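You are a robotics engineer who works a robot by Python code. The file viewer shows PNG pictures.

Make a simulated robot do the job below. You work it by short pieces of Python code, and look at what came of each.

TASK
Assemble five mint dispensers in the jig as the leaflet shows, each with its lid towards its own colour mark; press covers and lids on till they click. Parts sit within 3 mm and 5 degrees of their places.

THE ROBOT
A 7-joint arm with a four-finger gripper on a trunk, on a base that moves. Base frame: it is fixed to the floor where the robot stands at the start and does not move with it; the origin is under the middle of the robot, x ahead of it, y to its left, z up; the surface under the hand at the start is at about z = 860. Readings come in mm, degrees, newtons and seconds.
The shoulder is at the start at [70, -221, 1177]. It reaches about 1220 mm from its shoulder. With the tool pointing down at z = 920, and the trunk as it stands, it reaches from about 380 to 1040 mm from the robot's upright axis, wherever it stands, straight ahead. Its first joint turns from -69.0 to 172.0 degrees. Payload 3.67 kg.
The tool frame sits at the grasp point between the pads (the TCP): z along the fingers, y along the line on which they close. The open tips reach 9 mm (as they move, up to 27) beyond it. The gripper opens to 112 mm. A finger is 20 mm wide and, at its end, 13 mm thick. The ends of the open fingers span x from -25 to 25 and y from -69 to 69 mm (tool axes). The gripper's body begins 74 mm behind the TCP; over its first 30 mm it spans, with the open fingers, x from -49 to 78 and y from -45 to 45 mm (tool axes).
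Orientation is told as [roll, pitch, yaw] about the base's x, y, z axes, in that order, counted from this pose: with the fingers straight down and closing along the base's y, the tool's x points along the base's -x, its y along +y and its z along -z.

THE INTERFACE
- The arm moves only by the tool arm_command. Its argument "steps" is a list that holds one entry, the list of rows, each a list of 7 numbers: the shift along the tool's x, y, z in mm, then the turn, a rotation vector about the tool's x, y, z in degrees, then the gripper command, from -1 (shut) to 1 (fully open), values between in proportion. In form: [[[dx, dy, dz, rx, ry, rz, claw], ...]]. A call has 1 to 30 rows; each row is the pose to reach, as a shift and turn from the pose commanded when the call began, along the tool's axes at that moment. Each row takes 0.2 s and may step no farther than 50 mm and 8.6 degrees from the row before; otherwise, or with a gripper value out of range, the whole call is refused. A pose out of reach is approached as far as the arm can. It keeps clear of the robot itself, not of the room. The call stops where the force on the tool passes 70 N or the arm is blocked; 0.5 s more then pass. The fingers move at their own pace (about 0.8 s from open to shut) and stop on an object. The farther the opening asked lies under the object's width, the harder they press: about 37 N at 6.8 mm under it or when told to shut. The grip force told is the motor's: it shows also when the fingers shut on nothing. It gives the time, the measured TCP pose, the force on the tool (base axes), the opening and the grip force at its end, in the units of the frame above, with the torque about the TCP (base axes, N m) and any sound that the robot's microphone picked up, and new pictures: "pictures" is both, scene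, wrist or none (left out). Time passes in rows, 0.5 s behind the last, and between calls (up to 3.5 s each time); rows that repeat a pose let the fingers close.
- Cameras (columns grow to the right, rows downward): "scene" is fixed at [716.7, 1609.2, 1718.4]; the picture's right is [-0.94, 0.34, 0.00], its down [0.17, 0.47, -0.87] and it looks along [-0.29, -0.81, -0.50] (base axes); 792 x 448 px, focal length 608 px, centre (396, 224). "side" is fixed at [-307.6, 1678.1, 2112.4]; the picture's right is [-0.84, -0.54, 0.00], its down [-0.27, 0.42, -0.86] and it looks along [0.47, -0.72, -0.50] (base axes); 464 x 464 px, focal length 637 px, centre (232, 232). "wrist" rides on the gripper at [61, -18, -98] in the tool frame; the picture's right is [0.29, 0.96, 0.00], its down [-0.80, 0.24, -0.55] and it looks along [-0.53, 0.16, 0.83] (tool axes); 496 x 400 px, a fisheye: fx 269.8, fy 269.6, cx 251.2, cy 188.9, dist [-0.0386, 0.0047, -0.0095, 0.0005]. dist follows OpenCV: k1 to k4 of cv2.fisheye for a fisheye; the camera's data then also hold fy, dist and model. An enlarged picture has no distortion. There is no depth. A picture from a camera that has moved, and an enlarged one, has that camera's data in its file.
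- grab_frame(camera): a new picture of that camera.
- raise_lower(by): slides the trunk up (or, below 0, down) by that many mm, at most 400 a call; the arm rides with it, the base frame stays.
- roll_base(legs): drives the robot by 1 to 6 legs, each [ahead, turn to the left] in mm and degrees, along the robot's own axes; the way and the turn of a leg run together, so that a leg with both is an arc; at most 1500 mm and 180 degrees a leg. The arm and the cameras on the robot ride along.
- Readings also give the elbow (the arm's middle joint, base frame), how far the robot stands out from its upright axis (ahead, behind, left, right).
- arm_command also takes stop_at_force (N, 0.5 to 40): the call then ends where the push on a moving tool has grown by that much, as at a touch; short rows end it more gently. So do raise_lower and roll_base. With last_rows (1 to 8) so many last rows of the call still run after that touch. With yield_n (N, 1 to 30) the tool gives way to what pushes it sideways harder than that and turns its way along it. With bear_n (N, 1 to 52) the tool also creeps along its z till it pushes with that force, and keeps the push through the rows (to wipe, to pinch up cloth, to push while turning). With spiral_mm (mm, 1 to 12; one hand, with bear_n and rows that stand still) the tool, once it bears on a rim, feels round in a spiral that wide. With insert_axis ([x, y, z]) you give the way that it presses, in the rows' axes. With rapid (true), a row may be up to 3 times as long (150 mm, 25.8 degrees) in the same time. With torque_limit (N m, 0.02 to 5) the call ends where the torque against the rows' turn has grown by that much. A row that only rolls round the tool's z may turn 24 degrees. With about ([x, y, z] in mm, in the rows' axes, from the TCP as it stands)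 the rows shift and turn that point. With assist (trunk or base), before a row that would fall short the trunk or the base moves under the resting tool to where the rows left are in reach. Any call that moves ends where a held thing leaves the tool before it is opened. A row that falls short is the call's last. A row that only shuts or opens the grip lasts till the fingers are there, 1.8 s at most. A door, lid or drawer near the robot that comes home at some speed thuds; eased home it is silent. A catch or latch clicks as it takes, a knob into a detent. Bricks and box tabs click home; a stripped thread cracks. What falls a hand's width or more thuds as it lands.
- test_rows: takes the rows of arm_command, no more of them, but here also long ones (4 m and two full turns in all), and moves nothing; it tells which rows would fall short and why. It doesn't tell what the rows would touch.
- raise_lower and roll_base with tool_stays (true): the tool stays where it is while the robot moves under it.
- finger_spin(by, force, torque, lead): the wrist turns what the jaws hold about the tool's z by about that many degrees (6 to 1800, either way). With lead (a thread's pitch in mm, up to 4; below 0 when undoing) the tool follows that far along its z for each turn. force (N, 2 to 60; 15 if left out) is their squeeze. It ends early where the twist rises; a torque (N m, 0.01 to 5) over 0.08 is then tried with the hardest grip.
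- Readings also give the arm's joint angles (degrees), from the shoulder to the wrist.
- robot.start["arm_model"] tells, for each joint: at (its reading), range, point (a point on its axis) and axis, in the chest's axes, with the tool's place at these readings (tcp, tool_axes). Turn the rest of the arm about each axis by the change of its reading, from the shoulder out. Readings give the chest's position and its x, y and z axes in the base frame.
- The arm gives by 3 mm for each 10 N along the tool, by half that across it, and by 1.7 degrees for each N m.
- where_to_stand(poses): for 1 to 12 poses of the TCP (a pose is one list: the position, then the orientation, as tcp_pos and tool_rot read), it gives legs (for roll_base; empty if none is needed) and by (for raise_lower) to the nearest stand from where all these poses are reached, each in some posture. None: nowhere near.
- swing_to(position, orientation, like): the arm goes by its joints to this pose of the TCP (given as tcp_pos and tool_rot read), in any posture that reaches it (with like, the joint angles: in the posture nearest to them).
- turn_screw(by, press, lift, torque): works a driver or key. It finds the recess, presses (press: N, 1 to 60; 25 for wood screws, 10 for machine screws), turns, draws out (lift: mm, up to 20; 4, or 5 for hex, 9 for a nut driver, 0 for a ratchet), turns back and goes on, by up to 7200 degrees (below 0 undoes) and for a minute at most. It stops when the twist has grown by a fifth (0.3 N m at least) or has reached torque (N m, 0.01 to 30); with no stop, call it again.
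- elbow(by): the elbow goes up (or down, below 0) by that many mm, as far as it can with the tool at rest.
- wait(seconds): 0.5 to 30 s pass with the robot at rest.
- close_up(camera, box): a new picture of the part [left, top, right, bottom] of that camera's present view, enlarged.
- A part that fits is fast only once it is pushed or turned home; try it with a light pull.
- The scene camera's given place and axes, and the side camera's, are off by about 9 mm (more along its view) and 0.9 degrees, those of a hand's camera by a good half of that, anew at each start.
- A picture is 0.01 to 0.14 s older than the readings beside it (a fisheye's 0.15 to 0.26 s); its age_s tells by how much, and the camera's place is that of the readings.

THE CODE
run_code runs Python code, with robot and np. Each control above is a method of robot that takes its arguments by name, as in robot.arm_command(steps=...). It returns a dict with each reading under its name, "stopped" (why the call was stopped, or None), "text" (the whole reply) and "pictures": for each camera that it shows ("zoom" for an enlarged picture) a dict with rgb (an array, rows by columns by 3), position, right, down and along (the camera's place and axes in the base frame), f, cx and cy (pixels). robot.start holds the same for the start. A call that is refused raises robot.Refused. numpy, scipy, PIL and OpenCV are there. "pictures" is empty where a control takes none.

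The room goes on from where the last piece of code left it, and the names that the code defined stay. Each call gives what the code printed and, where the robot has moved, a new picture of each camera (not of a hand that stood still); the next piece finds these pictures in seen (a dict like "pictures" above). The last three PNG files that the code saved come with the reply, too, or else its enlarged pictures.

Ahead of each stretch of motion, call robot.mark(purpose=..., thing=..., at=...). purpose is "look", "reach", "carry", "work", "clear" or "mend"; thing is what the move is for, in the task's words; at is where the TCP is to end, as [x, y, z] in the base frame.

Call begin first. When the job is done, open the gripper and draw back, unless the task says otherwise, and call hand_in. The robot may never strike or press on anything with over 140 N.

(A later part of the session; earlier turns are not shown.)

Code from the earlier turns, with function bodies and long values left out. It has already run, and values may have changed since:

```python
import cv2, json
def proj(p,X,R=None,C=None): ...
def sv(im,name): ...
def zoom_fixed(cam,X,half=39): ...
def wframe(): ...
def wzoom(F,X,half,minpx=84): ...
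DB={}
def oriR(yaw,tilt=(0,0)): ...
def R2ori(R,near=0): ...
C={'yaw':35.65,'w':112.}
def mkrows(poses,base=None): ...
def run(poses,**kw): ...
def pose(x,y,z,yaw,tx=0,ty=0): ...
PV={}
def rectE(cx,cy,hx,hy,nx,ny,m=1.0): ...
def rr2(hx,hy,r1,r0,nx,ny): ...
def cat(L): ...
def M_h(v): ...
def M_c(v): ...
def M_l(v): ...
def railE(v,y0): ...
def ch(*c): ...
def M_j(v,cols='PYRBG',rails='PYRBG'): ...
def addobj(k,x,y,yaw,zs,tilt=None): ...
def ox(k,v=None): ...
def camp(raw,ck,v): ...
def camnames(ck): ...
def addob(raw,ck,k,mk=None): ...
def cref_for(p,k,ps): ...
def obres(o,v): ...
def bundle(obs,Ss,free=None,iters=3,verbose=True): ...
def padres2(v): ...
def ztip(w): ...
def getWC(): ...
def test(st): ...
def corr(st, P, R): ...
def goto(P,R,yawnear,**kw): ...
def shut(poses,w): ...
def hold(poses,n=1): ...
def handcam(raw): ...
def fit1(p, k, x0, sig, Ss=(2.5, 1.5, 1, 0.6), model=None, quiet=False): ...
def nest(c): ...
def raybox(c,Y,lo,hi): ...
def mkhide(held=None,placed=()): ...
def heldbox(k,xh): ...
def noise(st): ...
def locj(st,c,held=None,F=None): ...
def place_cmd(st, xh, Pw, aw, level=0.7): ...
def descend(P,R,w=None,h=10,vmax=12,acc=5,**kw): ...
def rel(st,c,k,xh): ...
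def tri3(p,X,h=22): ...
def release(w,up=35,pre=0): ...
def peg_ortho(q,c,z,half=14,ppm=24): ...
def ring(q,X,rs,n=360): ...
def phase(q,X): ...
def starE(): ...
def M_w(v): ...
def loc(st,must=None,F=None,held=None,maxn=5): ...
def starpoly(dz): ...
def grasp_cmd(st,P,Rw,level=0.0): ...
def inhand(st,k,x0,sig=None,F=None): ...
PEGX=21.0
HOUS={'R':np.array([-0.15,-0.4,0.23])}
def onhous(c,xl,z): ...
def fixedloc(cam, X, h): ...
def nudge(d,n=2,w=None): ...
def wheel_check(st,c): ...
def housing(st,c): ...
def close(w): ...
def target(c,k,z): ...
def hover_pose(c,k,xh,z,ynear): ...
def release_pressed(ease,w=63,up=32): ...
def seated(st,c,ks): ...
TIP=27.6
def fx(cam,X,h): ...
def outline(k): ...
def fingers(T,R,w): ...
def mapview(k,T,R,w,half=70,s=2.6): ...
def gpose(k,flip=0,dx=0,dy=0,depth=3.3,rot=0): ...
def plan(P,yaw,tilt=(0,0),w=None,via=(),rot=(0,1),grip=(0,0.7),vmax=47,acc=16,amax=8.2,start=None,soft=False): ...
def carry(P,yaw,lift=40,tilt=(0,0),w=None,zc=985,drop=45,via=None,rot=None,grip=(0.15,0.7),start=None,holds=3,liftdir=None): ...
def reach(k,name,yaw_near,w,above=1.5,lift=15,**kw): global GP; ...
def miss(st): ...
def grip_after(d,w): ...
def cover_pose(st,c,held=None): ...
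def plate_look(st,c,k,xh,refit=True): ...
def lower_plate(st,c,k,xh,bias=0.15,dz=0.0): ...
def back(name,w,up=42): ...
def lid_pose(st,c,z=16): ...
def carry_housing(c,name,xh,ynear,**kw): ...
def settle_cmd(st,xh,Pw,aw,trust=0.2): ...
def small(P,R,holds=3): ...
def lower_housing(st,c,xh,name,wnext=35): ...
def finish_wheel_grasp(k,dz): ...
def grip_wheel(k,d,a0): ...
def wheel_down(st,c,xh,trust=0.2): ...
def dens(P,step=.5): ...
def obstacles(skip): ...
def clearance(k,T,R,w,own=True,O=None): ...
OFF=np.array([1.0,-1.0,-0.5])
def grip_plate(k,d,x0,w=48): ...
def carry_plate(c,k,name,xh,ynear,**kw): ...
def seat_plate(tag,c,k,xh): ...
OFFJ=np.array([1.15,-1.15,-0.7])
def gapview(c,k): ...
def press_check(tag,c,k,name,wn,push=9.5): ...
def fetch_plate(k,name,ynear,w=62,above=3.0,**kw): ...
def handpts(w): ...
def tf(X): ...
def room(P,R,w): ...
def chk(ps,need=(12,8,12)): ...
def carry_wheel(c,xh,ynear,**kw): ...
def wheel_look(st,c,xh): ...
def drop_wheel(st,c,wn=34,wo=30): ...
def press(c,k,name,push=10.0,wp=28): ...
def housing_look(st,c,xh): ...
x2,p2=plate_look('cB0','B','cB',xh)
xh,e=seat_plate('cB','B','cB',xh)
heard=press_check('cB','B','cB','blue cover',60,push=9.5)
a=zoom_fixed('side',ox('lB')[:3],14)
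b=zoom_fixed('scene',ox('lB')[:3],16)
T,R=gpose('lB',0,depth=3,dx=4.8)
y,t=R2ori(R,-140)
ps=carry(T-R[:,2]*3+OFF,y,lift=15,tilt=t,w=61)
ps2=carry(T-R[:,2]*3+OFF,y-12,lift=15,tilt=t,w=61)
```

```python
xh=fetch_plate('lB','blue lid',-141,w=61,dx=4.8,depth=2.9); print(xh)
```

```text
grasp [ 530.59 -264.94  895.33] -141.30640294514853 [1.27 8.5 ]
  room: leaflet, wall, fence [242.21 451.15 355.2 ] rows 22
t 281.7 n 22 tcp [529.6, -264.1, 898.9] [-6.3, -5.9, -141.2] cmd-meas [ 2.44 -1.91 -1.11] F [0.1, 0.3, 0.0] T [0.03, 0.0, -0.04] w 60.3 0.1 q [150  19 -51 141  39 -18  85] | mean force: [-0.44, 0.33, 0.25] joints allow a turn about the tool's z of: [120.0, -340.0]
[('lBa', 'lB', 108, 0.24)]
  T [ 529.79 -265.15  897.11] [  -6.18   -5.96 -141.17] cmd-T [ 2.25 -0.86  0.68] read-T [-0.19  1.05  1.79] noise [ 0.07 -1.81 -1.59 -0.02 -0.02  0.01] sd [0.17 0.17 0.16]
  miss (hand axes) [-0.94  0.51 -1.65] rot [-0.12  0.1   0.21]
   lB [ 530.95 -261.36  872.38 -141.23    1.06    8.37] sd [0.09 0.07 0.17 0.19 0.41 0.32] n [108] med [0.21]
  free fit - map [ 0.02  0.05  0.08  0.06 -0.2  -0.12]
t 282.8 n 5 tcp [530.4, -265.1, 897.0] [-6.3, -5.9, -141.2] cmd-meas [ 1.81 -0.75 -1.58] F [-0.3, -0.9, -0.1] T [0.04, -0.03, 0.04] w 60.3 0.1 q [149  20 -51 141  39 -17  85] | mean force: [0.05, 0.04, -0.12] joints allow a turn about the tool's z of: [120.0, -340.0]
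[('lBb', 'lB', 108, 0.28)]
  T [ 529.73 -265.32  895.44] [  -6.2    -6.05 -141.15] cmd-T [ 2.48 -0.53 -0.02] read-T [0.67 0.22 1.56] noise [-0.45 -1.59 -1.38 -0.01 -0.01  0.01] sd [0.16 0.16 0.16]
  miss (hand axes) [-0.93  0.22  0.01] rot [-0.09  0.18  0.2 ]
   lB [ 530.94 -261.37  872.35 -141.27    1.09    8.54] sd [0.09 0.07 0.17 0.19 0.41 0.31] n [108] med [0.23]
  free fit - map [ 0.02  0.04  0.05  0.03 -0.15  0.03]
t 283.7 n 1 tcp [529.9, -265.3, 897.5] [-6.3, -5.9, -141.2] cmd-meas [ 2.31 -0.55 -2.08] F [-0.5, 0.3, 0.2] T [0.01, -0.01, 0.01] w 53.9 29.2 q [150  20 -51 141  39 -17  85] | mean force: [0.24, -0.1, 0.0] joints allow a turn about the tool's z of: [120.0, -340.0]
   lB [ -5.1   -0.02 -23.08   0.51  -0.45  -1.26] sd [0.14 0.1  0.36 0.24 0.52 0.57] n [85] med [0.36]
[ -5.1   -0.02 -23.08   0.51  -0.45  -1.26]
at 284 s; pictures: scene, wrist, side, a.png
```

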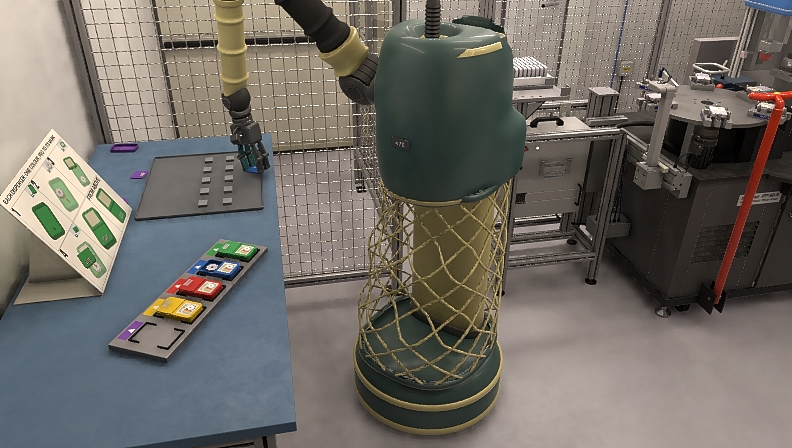

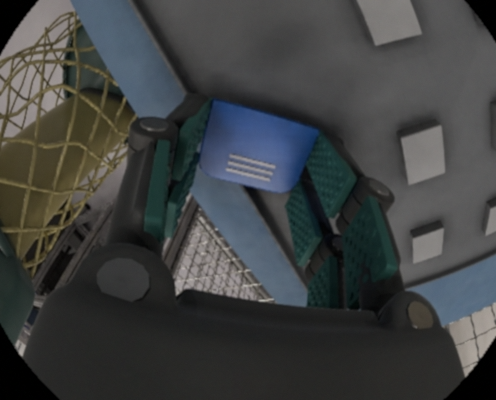

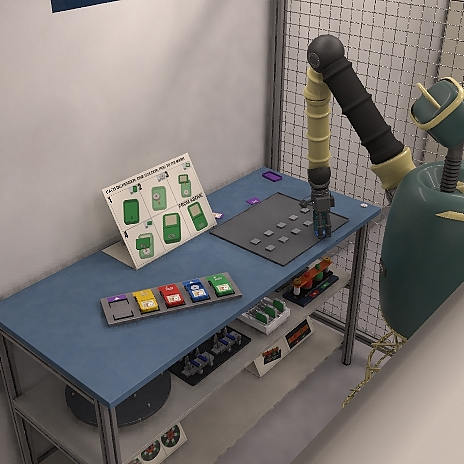

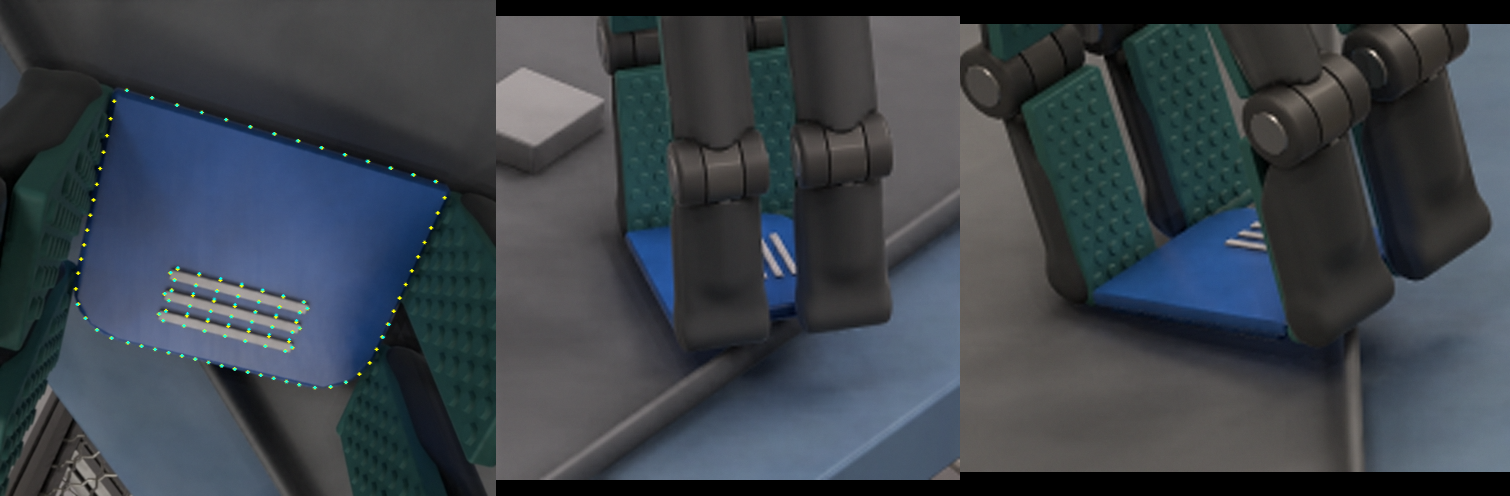

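```python
xh[4:]*=0.5; xh[3]*=0.5
carry_plate('B','lB','blue lid',xh,-36.5)
x2,p2=plate_look('lB0','B','lB',xh); print(x2-xh); sv(tri3(p2,target('B','lB',18)[0],14),'a.png')
```

```text
room: leaflet, wall, fence [188.44 419.16 355.4 ] rows 22
t 288.3 n 22 tcp [723.7, 292.9, 920.7] [-0.2, 0.0, -37.0] cmd-meas [ 1.81 -0.61 -1.87] F [0.0, -0.8, 0.1] T [0.0, -0.01, -0.02] w 53.9 28.7 q [135  -9  -4 101  16 -35  64] | mean force: [0.07, -0.08, -0.27] joints allow a turn about the tool's z of: [40.0, -300.0]
   lB [ -5.29  -0.08 -22.65   0.43  -0.53  -0.5 ] sd [0.1  0.08 0.23 0.18 0.36 0.39] n [75] med [0.26]
[('lB0', 'j', 137, 0.19), ('lB0', 'j', 74, 0.07)]
  T [723.36 293.62 919.49] [ -0.14   0.09 -37.04] cmd-T [ 2.15 -1.33 -0.66] read-T [ 0.34 -0.72  1.21] noise [-0.01 -0.11 -0.57 -0.05 -0.01  0.08]
  in nest frame [22.13 -0.32 22.51 -0.67 -0.41 -0.07]
   cB [684.99 322.72 889.67 143.33  -0.01  -0.  ] sd [0.03 0.03 0.13 0.11 0.19 0.19] n [52] med [0.02]
  housing by cover [ 0.4   0.25 -0.14]
  part - seat [-1.37 -0.52  7.21] yaw 0.0669244239513489
[-0.19 -0.06  0.44  0.17 -0.3   0.13]
at 288 s; pictures: scene, wrist, side, b.png, a.png
```

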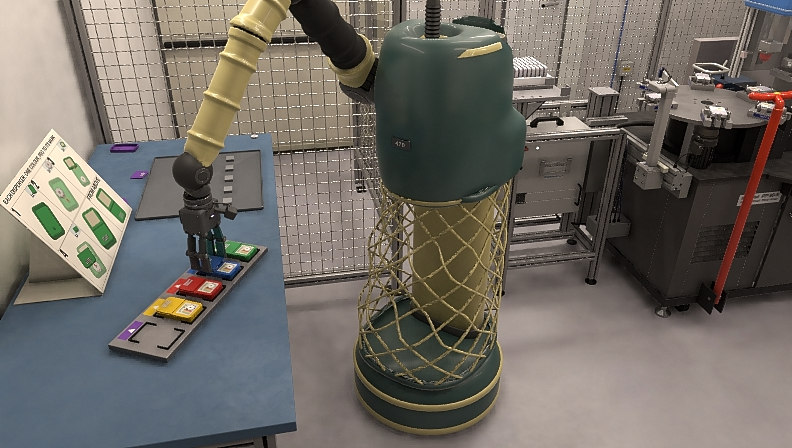

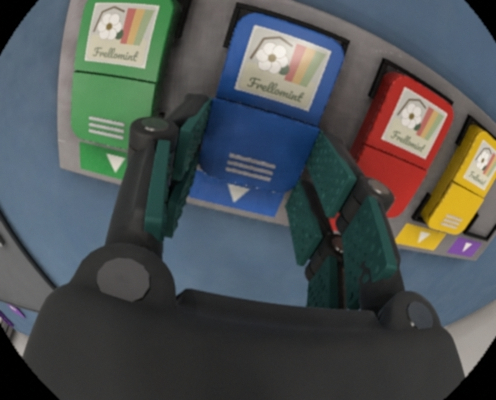

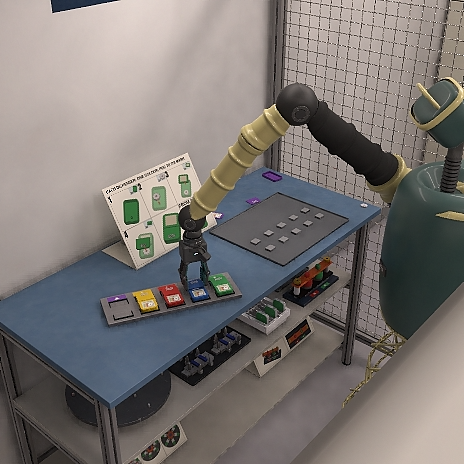

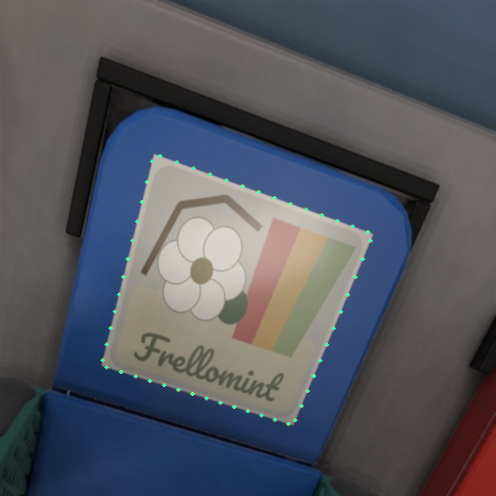

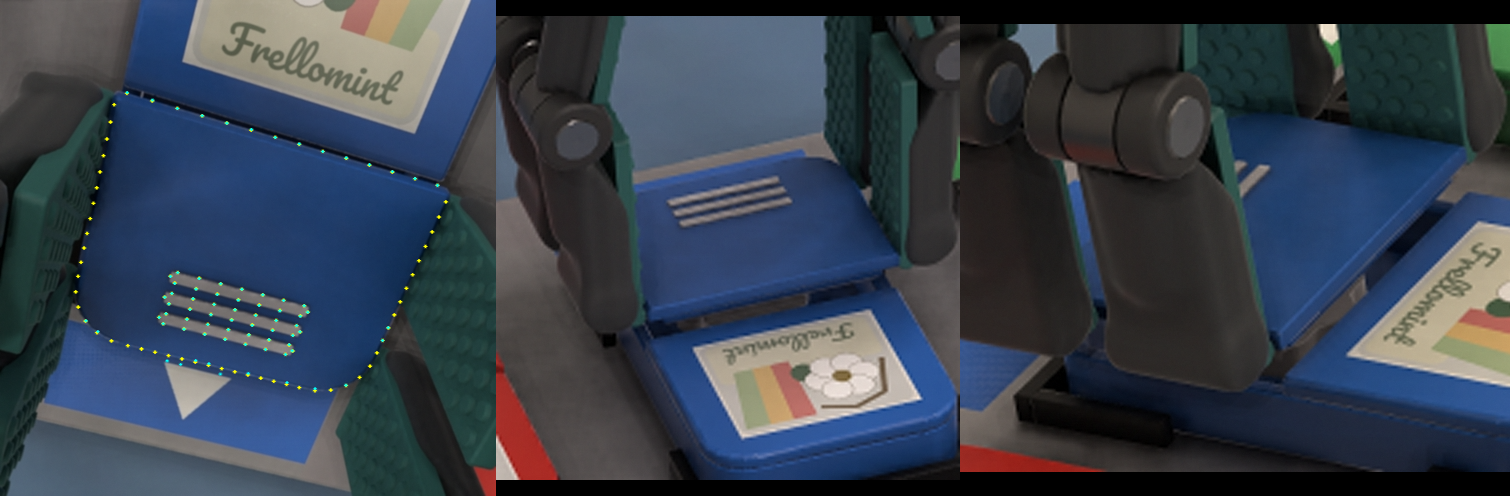

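```python
xh=(xh+2*x2)/3
xh,e=seat_plate('lB','B','lB',xh)
```

```text
lB [ -5.33  -0.09 -22.54   0.39  -0.64  -0.35] sd [0.1  0.08 0.23 0.18 0.36 0.39] n [75] med [0.26]
[('lB1', 'j', 137, 0.19), ('lB1', 'j', 74, 0.07)]
  T [723.36 293.62 919.49] [ -0.14   0.09 -37.04] cmd-T [ 2.15 -1.33 -0.66] read-T [ 0.34 -0.72  1.21] noise [-0.01 -0.11 -0.57 -0.05 -0.01  0.07]
  in nest frame [22.19 -0.31 22.36 -0.57 -0.45 -0.13]
   cB [684.99 322.72 889.67 143.33  -0.01  -0.  ] sd [0.03 0.03 0.13 0.11 0.19 0.19] n [52] med [0.01]
  housing by cover [ 0.4   0.25 -0.14]
  part - seat [-1.31 -0.5   7.06] yaw 0.008420184497595073
t 289.6 n 6 tcp [724.5, 292.7, 916.9] [-0.3, 0.0, -37.0] cmd-meas [ 1.76 -0.68 -0.55] F [0.9, 0.4, 0.9] T [-0.02, -0.02, 0.01] w 53.9 28.8 q [135  -9  -4 101  16 -35  63] | mean force: [-0.27, -0.04, -0.12] joints allow a turn about the tool's z of: [40.0, -300.0]
   lB [ -5.25  -0.08 -22.67   0.49  -0.59  -0.48] sd [0.11 0.08 0.24 0.19 0.36 0.4 ] n [66] med [0.22]
[('lB2', 'j', 117, 0.21), ('lB2', 'j', 53, 0.13)]
  T [724.55 292.2  916.88] [ -0.14   0.1  -37.04] cmd-T [ 1.71 -0.19 -0.52] read-T [-0.05  0.5   0.02] noise [-0.01 -0.82 -0.98 -0.04 -0.03  0.  ]
  in nest frame [23.99 -0.73 19.75 -0.57 -0.45 -0.13]
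   cB [685.06 322.71 889.63 143.33  -0.01   0.  ] sd [0.03 0.03 0.13 0.1  0.19 0.19] n [52] med [0.02]
  housing by cover [ 0.46  0.28 -0.14]
  part - seat [ 0.43 -0.96  4.45] yaw 0.0011776944063228711
  shift [ 0.35  0.94 -4.45]
t 291.5 n 9 tcp [725.9, 293.6, 913.9] [-0.2, 0.0, -37.0] cmd-meas [ 0.71 -0.64 -2.  ] F [-0.7, 0.0, 1.6] T [-0.01, -0.03, -0.01] w 53.9 28.5 q [134  -9  -4 101  16 -35  63] | mean force: [-0.4, -0.43, 1.12] joints allow a turn about the tool's z of: [50.0, -300.0]
   lB [ -4.57   0.09 -23.76   0.47  -0.19   0.31] sd [0.11 0.08 0.25 0.19 0.35 0.34] n [83] med [0.33]
[('lB3', 'j', 117, 0.23), ('lB3', 'j', 53, 0.11)]
  T [724.89 293.57 912.88] [ -0.07   0.11 -37.  ] cmd-T [ 1.71 -0.61 -0.97] read-T [1.01 0.03 1.02] noise [-0.24 -0.41 -1.09 -0.06 -0.01  0.02]
  in nest frame [23.45  0.59 15.75 -0.5  -0.44 -0.09]
   cB [685.12 322.8  889.51 143.73  -0.01   0.02] sd [0.03 0.03 0.12 0.1  0.19 0.19] n [52] med [0.04]
  housing by cover [0.46 0.54 0.26]
  part - seat [-0.1  -0.06  0.45] yaw -0.35213584330153935
  in nest frame [23.45  0.59 15.75 -0.5  -0.44 -0.09]
at 292 s; pictures: scene, wrist, side, b.png, a.png
```

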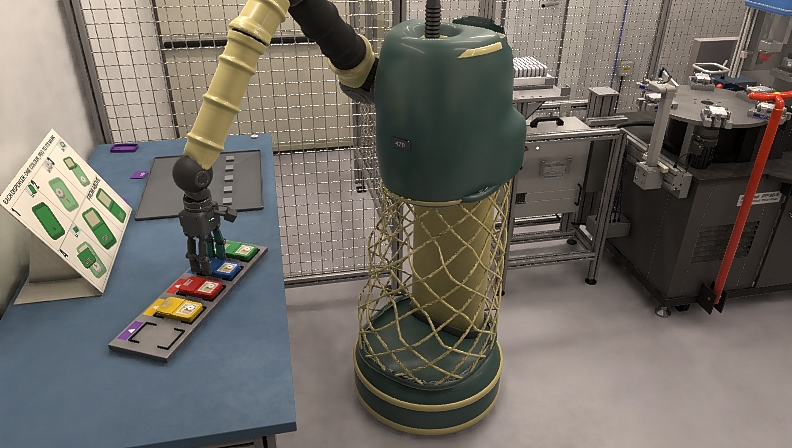

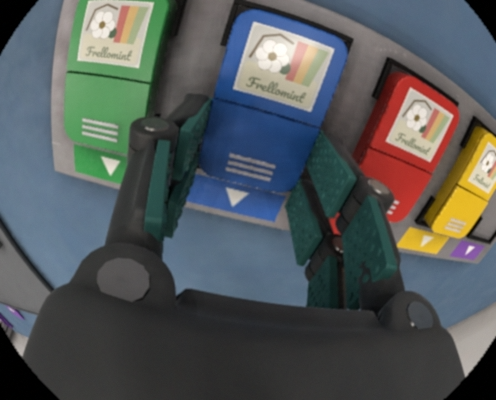

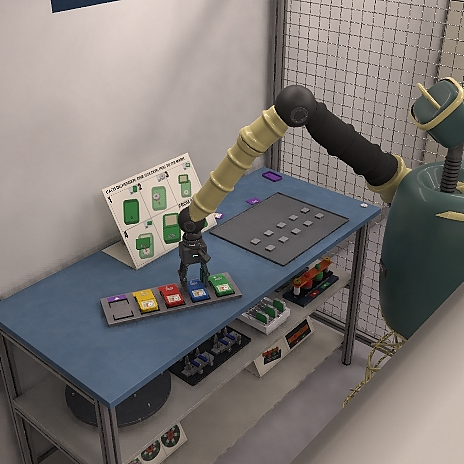

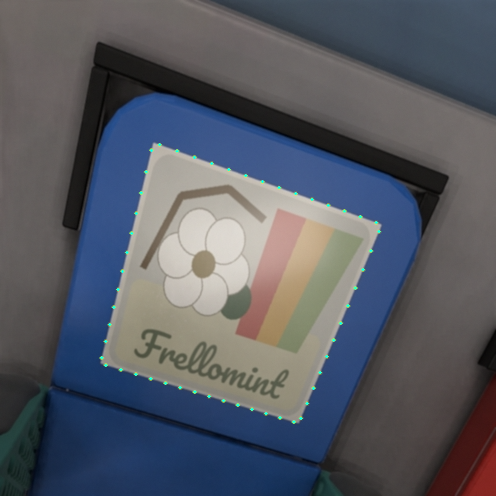

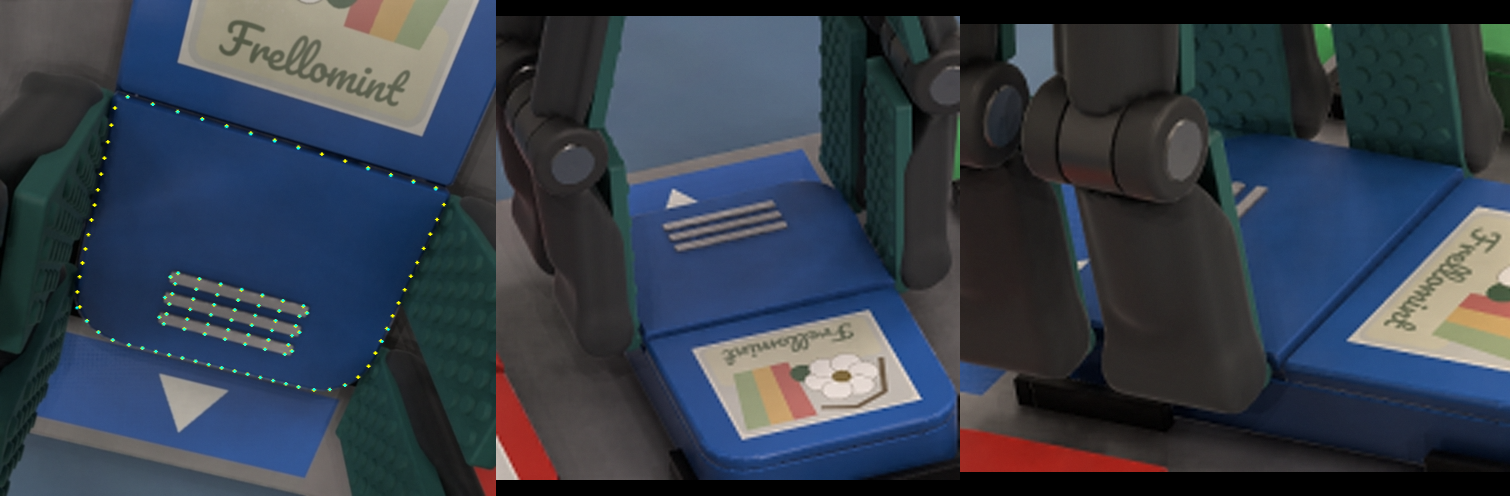

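```python
heard=press_check('lB','B','lB','blue lid',64,push=9.5); print(heard)
```

```text
t 295.0 n 14 tcp [723.5, 293.0, 917.5] [0.0, 0.1, -37.0] cmd-meas [  1.8    0.05 -10.41] F [0.3, -1.6, 20.5] T [-0.01, 0.09, 0.01] w 28.4 0.1 q [135  -9  -4 101  16 -35  63] | mean force: [0.75, -1.76, 21.59] joints allow a turn about the tool's z of: [50.0, -300.0] heard: snap
[('lB4', 'j', 141, 0.18), ('lB4', 'j', 79, 0.06)]
  T [723.73 293.67 917.05] [  0.13   0.07 -37.04] cmd-T [ 1.57 -0.63 -9.95] read-T [-0.23 -0.67  0.45] noise [-0.54  0.11 -0.42 -0.04 -0.    0.01]
  tcp above jig 42.70343083874104
t 296.3 n 6 tcp [723.1, 294.9, 951.3] [0.0, 0.1, -37.0] cmd-meas [ 2.2  -1.85 -2.21] F [0.3, -0.4, 0.5] T [0.03, -0.02, 0.02] w 63.3 0.1 q [138  -9  -4 101  16 -38  64] | joints allow a turn about the tool's z of: [40.0, -300.0]
[('lB5', 'j', 160, 0.19), ('lB5', 'j', 99, 0.14)]
  T [723.43 294.65 948.71] [  0.04   0.   -37.07] cmd-T [ 1.87 -1.6   0.38] read-T [-0.33  0.25  2.59] noise [ 1.37 -0.69 -1.3   0.   -0.08  0.02]
   cB [684.8  323.07 889.73 143.72  -0.01  -0.01] sd [0.03 0.03 0.15 0.11 0.19 0.2 ] n [52] med [0.03]
  housing by cover [0.04 0.56 0.26]
True
at 296 s; pictures: scene, wrist, side, a.png
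```

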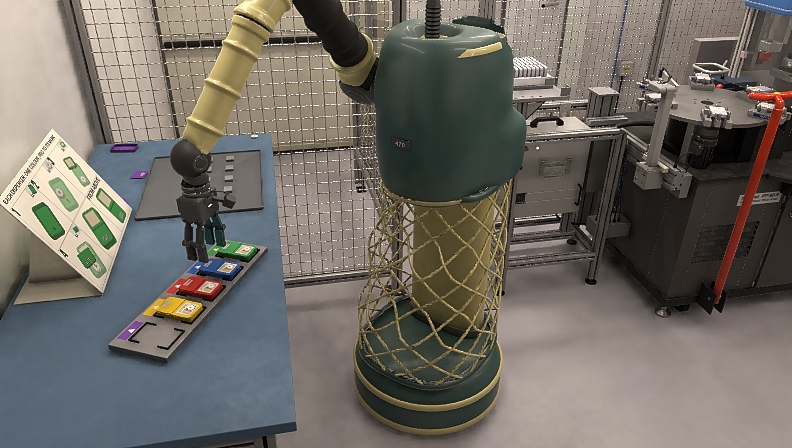

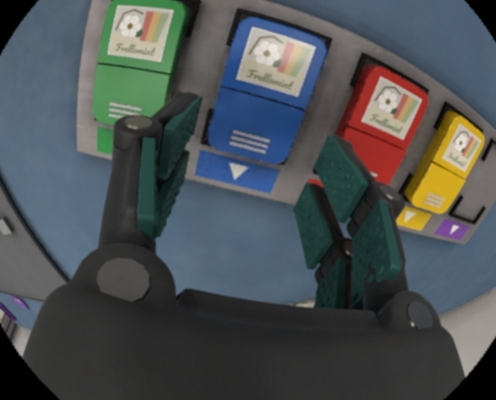

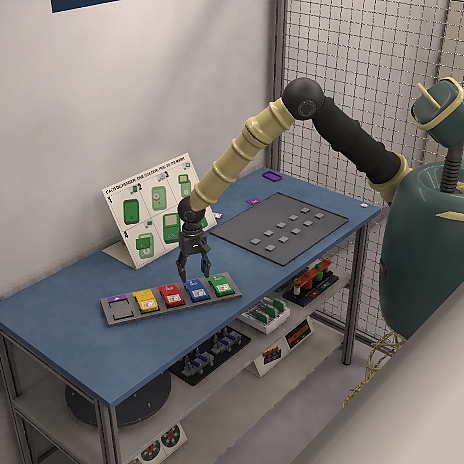

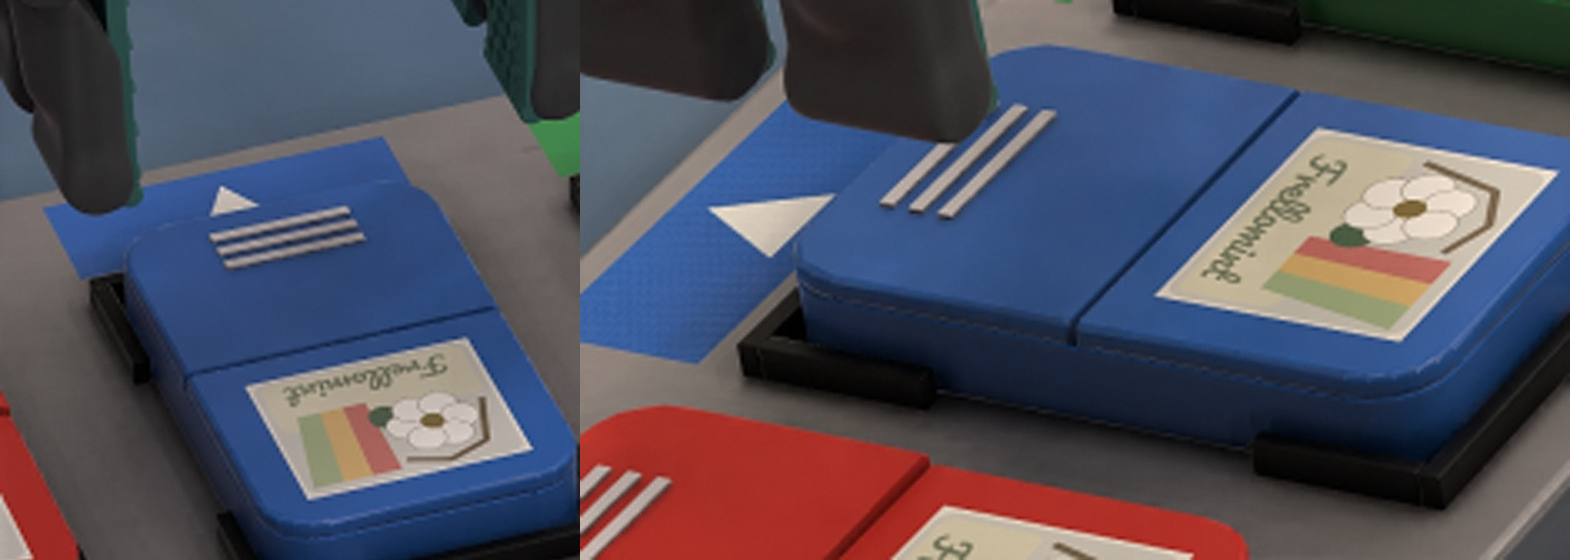

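```python
F=wframe(); ims=[]
for c in 'RYG':
    Pn,an=nest(c); Rj=pose(0,0,0,an)[1]; X=Pn+Rj@[10,-27*(1 if c!='G' else -1),12]
    ims.append(wzoom(F,X,34,minpx=60)['rgb'])
print([i.shape for i in ims]); sv(np.hstack([i[:496,:496] if i.shape[0]>=496 else np.pad(i,((0,496-i.shape[0]),(0,0),(0,0))) for i in ims]),'a.png')
rows=[]
for c in 'YRBG':
    Pn,an=nest(c); Rj=pose(0,0,0,an)[1]
    a=zoom_fixed('scene',Pn+Rj@[22,27,12],6)['rgb']; rows.append(a)
sv(np.vstack([np.hstack(rows[:2]),np.hstack(rows[2:])]),'b.png')
print([k for k in DB if k[0]=='w'])
```

```text
[(496, 496, 3), (496, 496, 3), (496, 496, 3)]
['w1a', 'w1b', 'wR1', 'wR2', 'wR3', 'wR4', 'wta', 'wtb', 'wtc', 'wY1', 'wY2', 'wY3', 'wY4', 'w4a', 'w4b', 'w4c', 'wG1', 'wG2', 'wG3', 'wG4', 'w3a', 'w3b', 'w3c', 'wB1', 'wB2', 'wB4']
at 296 s; pictures: a.png, b.png
```

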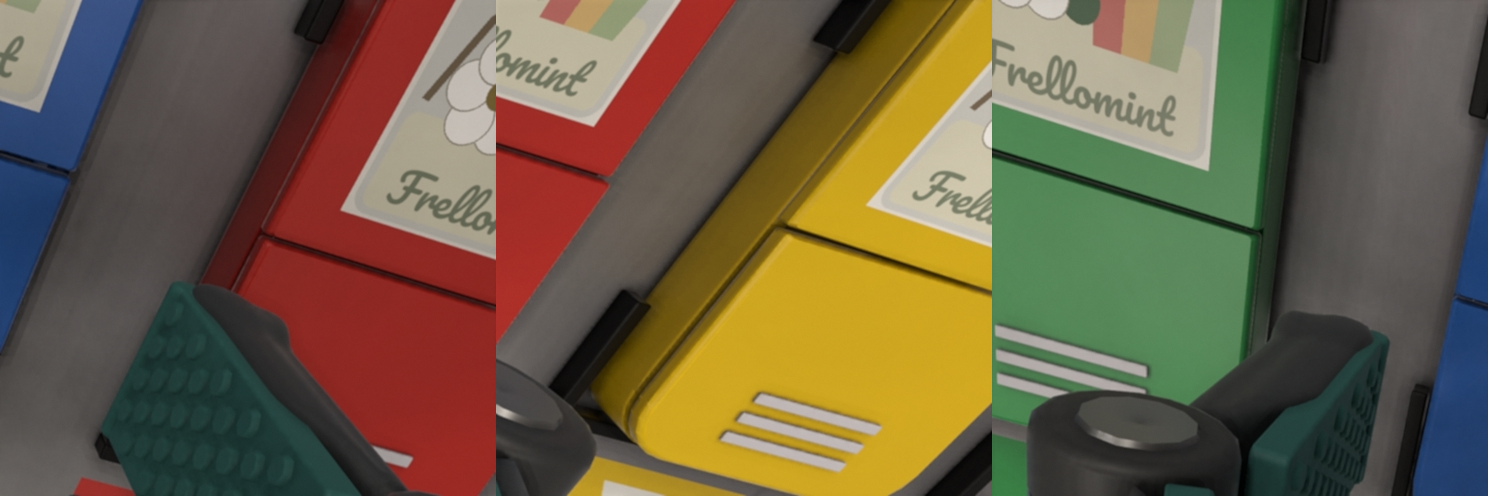

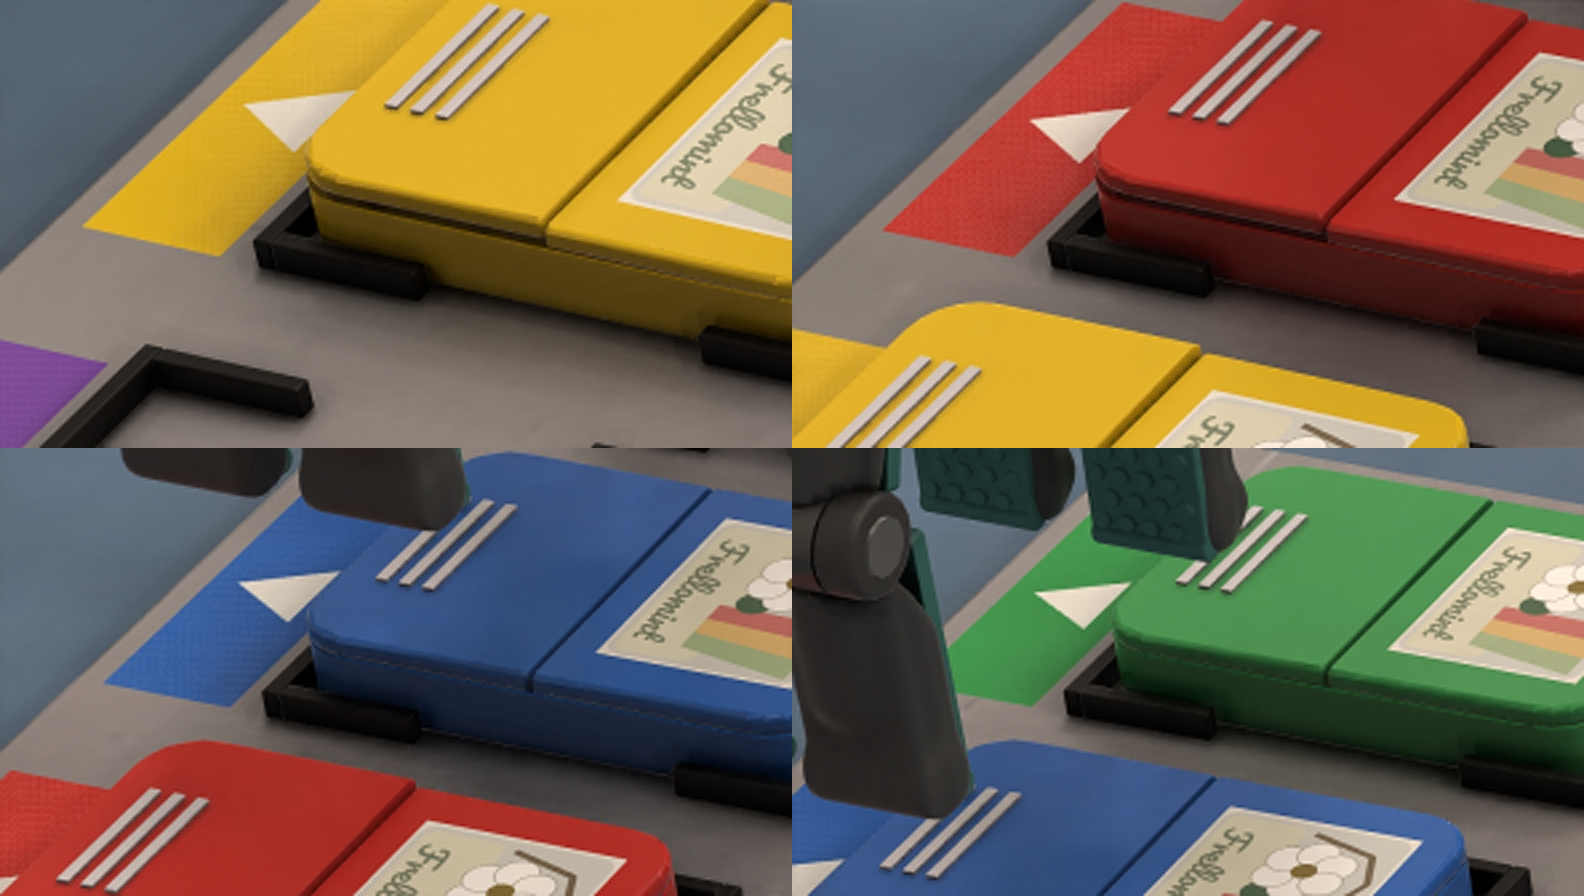

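```python
ims=[]
for c,st in(('R','cR7'),('Y','cY5'),('G','cG5'),('B','cB5')):
    F=DB[st]['F']; q=camp(F,st,PV); Pk,ap=onhous(c,PEGX,8.5); Pn,an=nest(c)
    try:
        x,M=fit1(q,'w1',[*Pk,an,0,0],[.4,.4,2,8,2,2]); print(c,'wheel in nest',pose(0,0,0,an)[1].T@(x[:3]-Pn),(x[3]-an+22.5)%45-22.5)
    except Exception as e: print(c,e)
    uv=proj(q,Pk); u,v=int(round(uv[0])),int(round(uv[1])); ims.append(cv2.resize(F['rgb'][v-48:v+48,u-48:u+48],None,fx=4,fy=4,interpolation=cv2.INTER_CUBIC))
ims2=[]
for c,st in(('R','lR2'),('Y','lY3'),('G','lG3'),('B','lB3')):
    F=DB[st]['F']; ims2.append(cv2.resize(F['rgb'][70:214,185:329],(384,384),interpolation=cv2.INTER_CUBIC))
sv(np.vstack([np.hstack(ims),np.hstack(ims2)]),'a.png')
for st in('wR4','wY4','lR8','lY5'): print(st,list(DB[st].keys()))
```

```text
w1 [768.72 365.28 882.16 -37.11  -0.18  -1.12] sd [0.33 0.18 0.59 0.99 1.27 1.09] n [80] med [0.24]
R wheel in nest [21.24  0.31  7.82] -0.5778000712844928
   w1 [818.11 432.53 883.12 -38.31  -0.34  -0.55] sd [0.32 0.18 0.58 0.94 1.24 1.07] n [80] med [0.13]
Y wheel in nest [20.89 -0.27  8.78] -1.7723067955671254
   w1 [667.66 229.65 883.61 -34.12  -0.45  -0.38] sd [0.32 0.19 0.59 0.94 1.24 1.07] n [80] med [0.18]
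G wheel in nest [20.79 -0.77  9.27] 2.4126850055758524
   w1 [718.53 297.9  882.92 -35.18  -0.18  -0.78] sd [0.33 0.18 0.59 0.95 1.26 1.08] n [80] med [0.22]
B wheel in nest [21.03  0.33  8.58] 1.354627233464143
wR4 ['F']
wY4 ['F']
lR8 ['F']
lY5 ['F']
at 296 s; pictures: a.png
```

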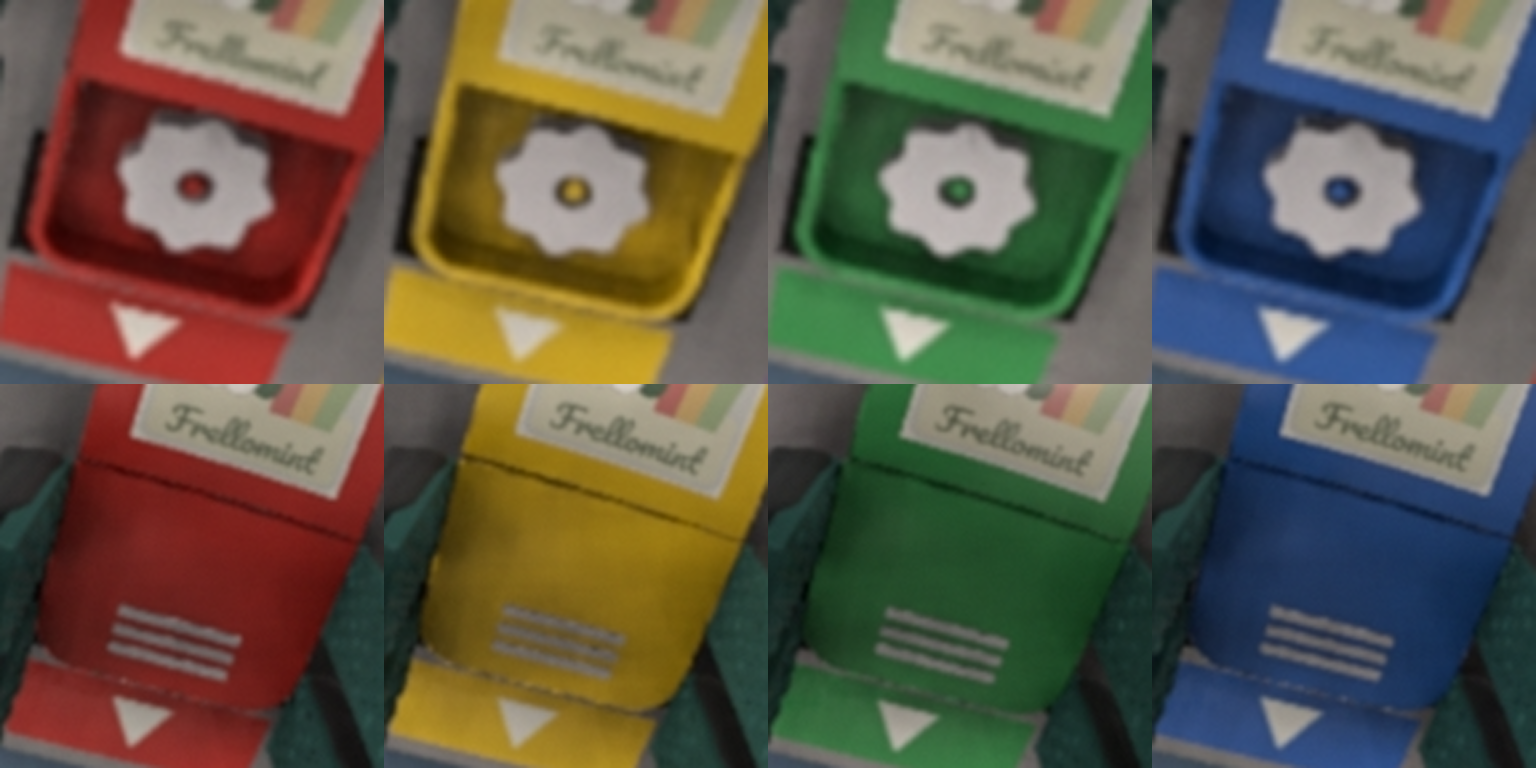

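```python
HOUS['R'],im=cover_pose('lB5','R')
def repress(c,name,push,purpose='mend'):
    Pt,a=target(c,'l',16.1); Pt=Pt+pose(0,0,0,a)[1]@[4.4,0,0]; P=Pt+[0,0,TIP]+OFFJ; yw=C['yaw']+(a-C['yaw']+90)%180-90; R=oriR(yw,(0,0))
    ps=plan(P+[0,0,5],yw,(0,0),28,via=[P+[0,0,34],P+[0,0,20]],grip=(0,.6),vmax=28,acc=10,soft=True)
    ps+=[(P+[0,0,z],R,28,yw) for z in(2.5,0,-3,-6.5,-10,-13.5,-17,-push,-push,-push,-push)]
    chk(ps); robot.mark(purpose=purpose,thing=name,at=list(map(float,Pt+[0,0,TIP]))); run(ps)
repress('R','red lid',20.0)
locj('lR9','R'); print('  tcp above jig',test('lR9')[0][2]-nest('R')[0][2]); sv(gapview('R','lR'),'a.png')
```

```text
cR [734.92 390.03 889.67 143.3   -0.04   0.02] sd [0.07 0.08 0.16 0.11 0.15 0.16] n [52] med [0.04]
  housing by cover [ 0.45  0.02 -0.16]
  room: leaflet, wall, fence [155.88 379.71 941.3 ] rows 19
t 300.7 n 19 tcp [773.7, 359.7, 918.4] [0.3, 0.1, -36.8] cmd-meas [  1.34   0.14 -21.06] F [-2.3, -2.7, 39.3] T [-0.09, 0.3, 0.01] w 28.6 3.0 q [128 -11  -5  87  16 -42  66] | mean force: [-2.33, -2.78, 40.69] joints allow a turn about the tool's z of: [60.0, -290.0]
[('lR9', 'j', 166, 0.25), ('lR9', 'j', 104, 0.1)]
  T [773.61 361.03 917.05] [  0.32   0.07 -36.87] cmd-T [  1.43  -1.19 -19.71] read-T [ 0.09 -1.33  1.35] noise [-0.02  1.02  0.23  0.01 -0.04  0.08]
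  tcp above jig 42.705702840938216
at 301 s; pictures: scene, wrist, side, a.png
```

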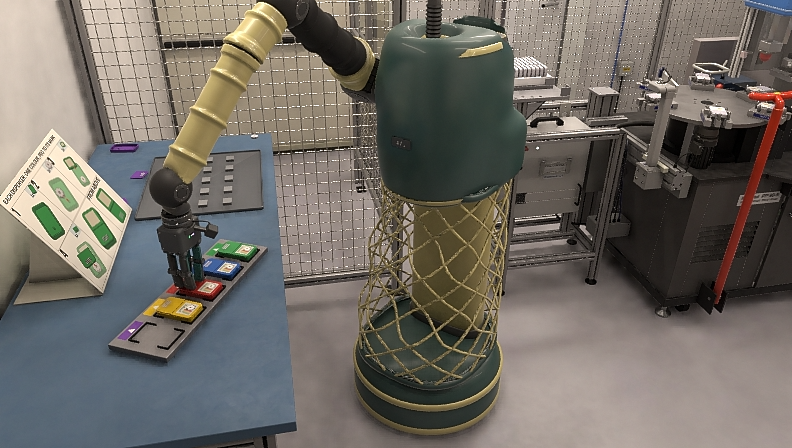

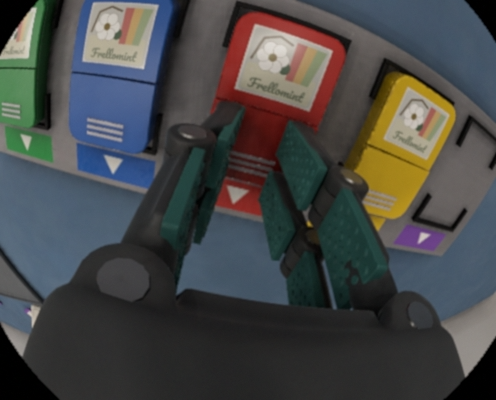

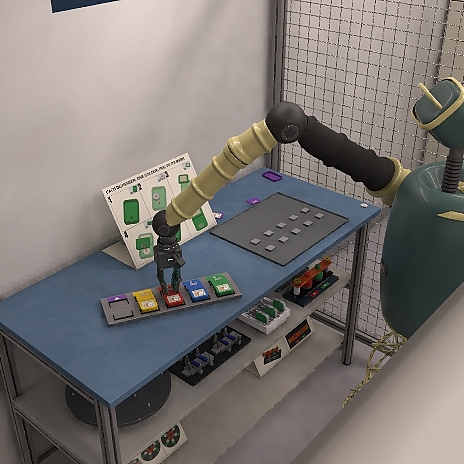

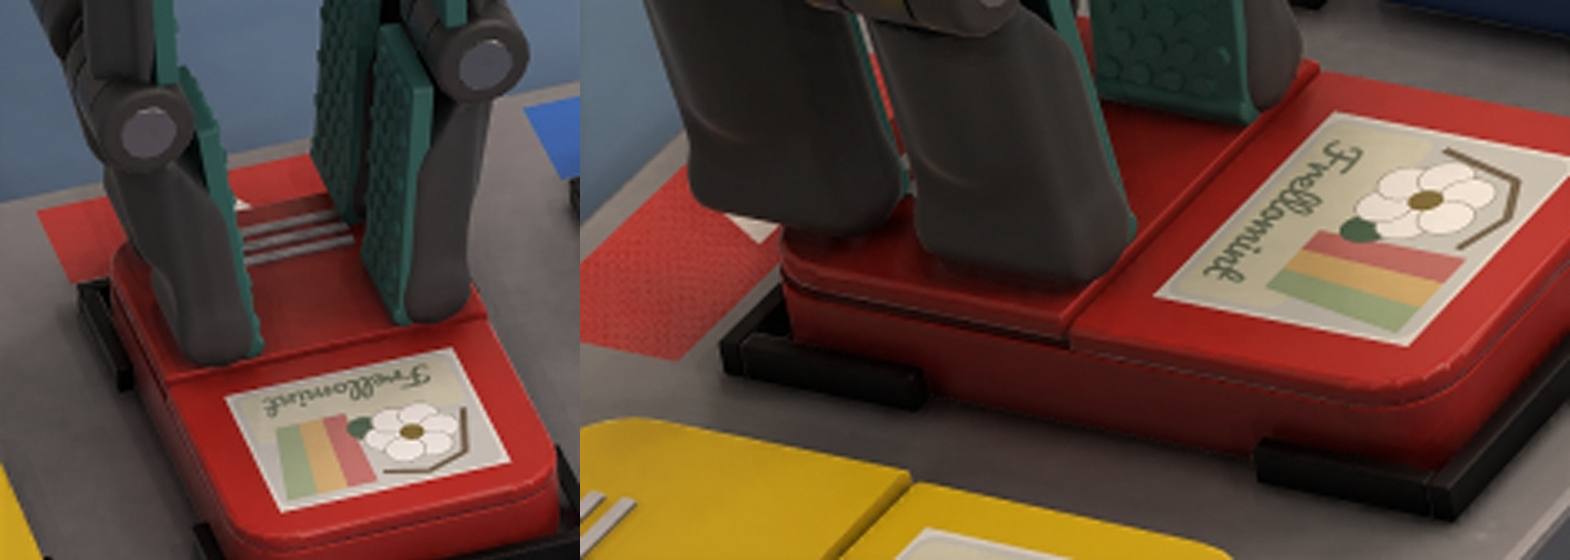

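```python
back('red lid',62,up=54); locj('lR10','R'); HOUS['R'],im=cover_pose('lR10','R'); sv(gapview('R','lR'),'a.png')
T,R=gpose('hP',0,depth=5); print(T,R2ori(R,0),clearance('hP',T,R,66),room(T,R,66))
y,t=R2ori(R,-17)
for via in (None,[[770,-150,985]]):
    ps=carry(T-R[:,2]*2.5+OFF,y,lift=15,tilt=t,w=66,via=via); r=np.array([room(p_[0]-OFF,p_[1],p_[2]) for p_ in ps]); print(len(ps),r.min(0))
```

```text
t 302.3 n 7 tcp [774.0, 362.2, 952.5] [0.0, 0.2, -36.8] cmd-meas [ 1.04 -2.36 -1.16] F [0.9, -0.2, -0.2] T [0.01, -0.02, 0.01] w 61.6 0.1 q [132 -11  -5  88  16 -45  66] | joints allow a turn about the tool's z of: [40.0, -290.0]
[('lR10', 'j', 173, 0.24), ('lR10', 'j', 119, 0.17)]
  T [774.12 360.9  952.45] [  0.11   0.1  -36.89] cmd-T [ 0.91 -1.06 -1.11] read-T [-0.12  1.3   0.05] noise [-0.14 -0.73  0.13  0.   -0.05  0.05]
   cR [734.79 390.04 889.68 142.87  -0.01  -0.  ] sd [0.03 0.03 0.15 0.11 0.19 0.2 ] n [52] med [0.03]
  housing by cover [ 0.34 -0.2  -0.59]
[ 941.1  -609.55  890.88] (np.float64(-17.021672698106983), array([0., 0.])) {'hP': 6.0} [427.48  78.39  73.76]
30 [46.3  78.39 73.76]
30 [106.3   78.39  73.76]
at 302 s; pictures: scene, wrist, side, a.png
```

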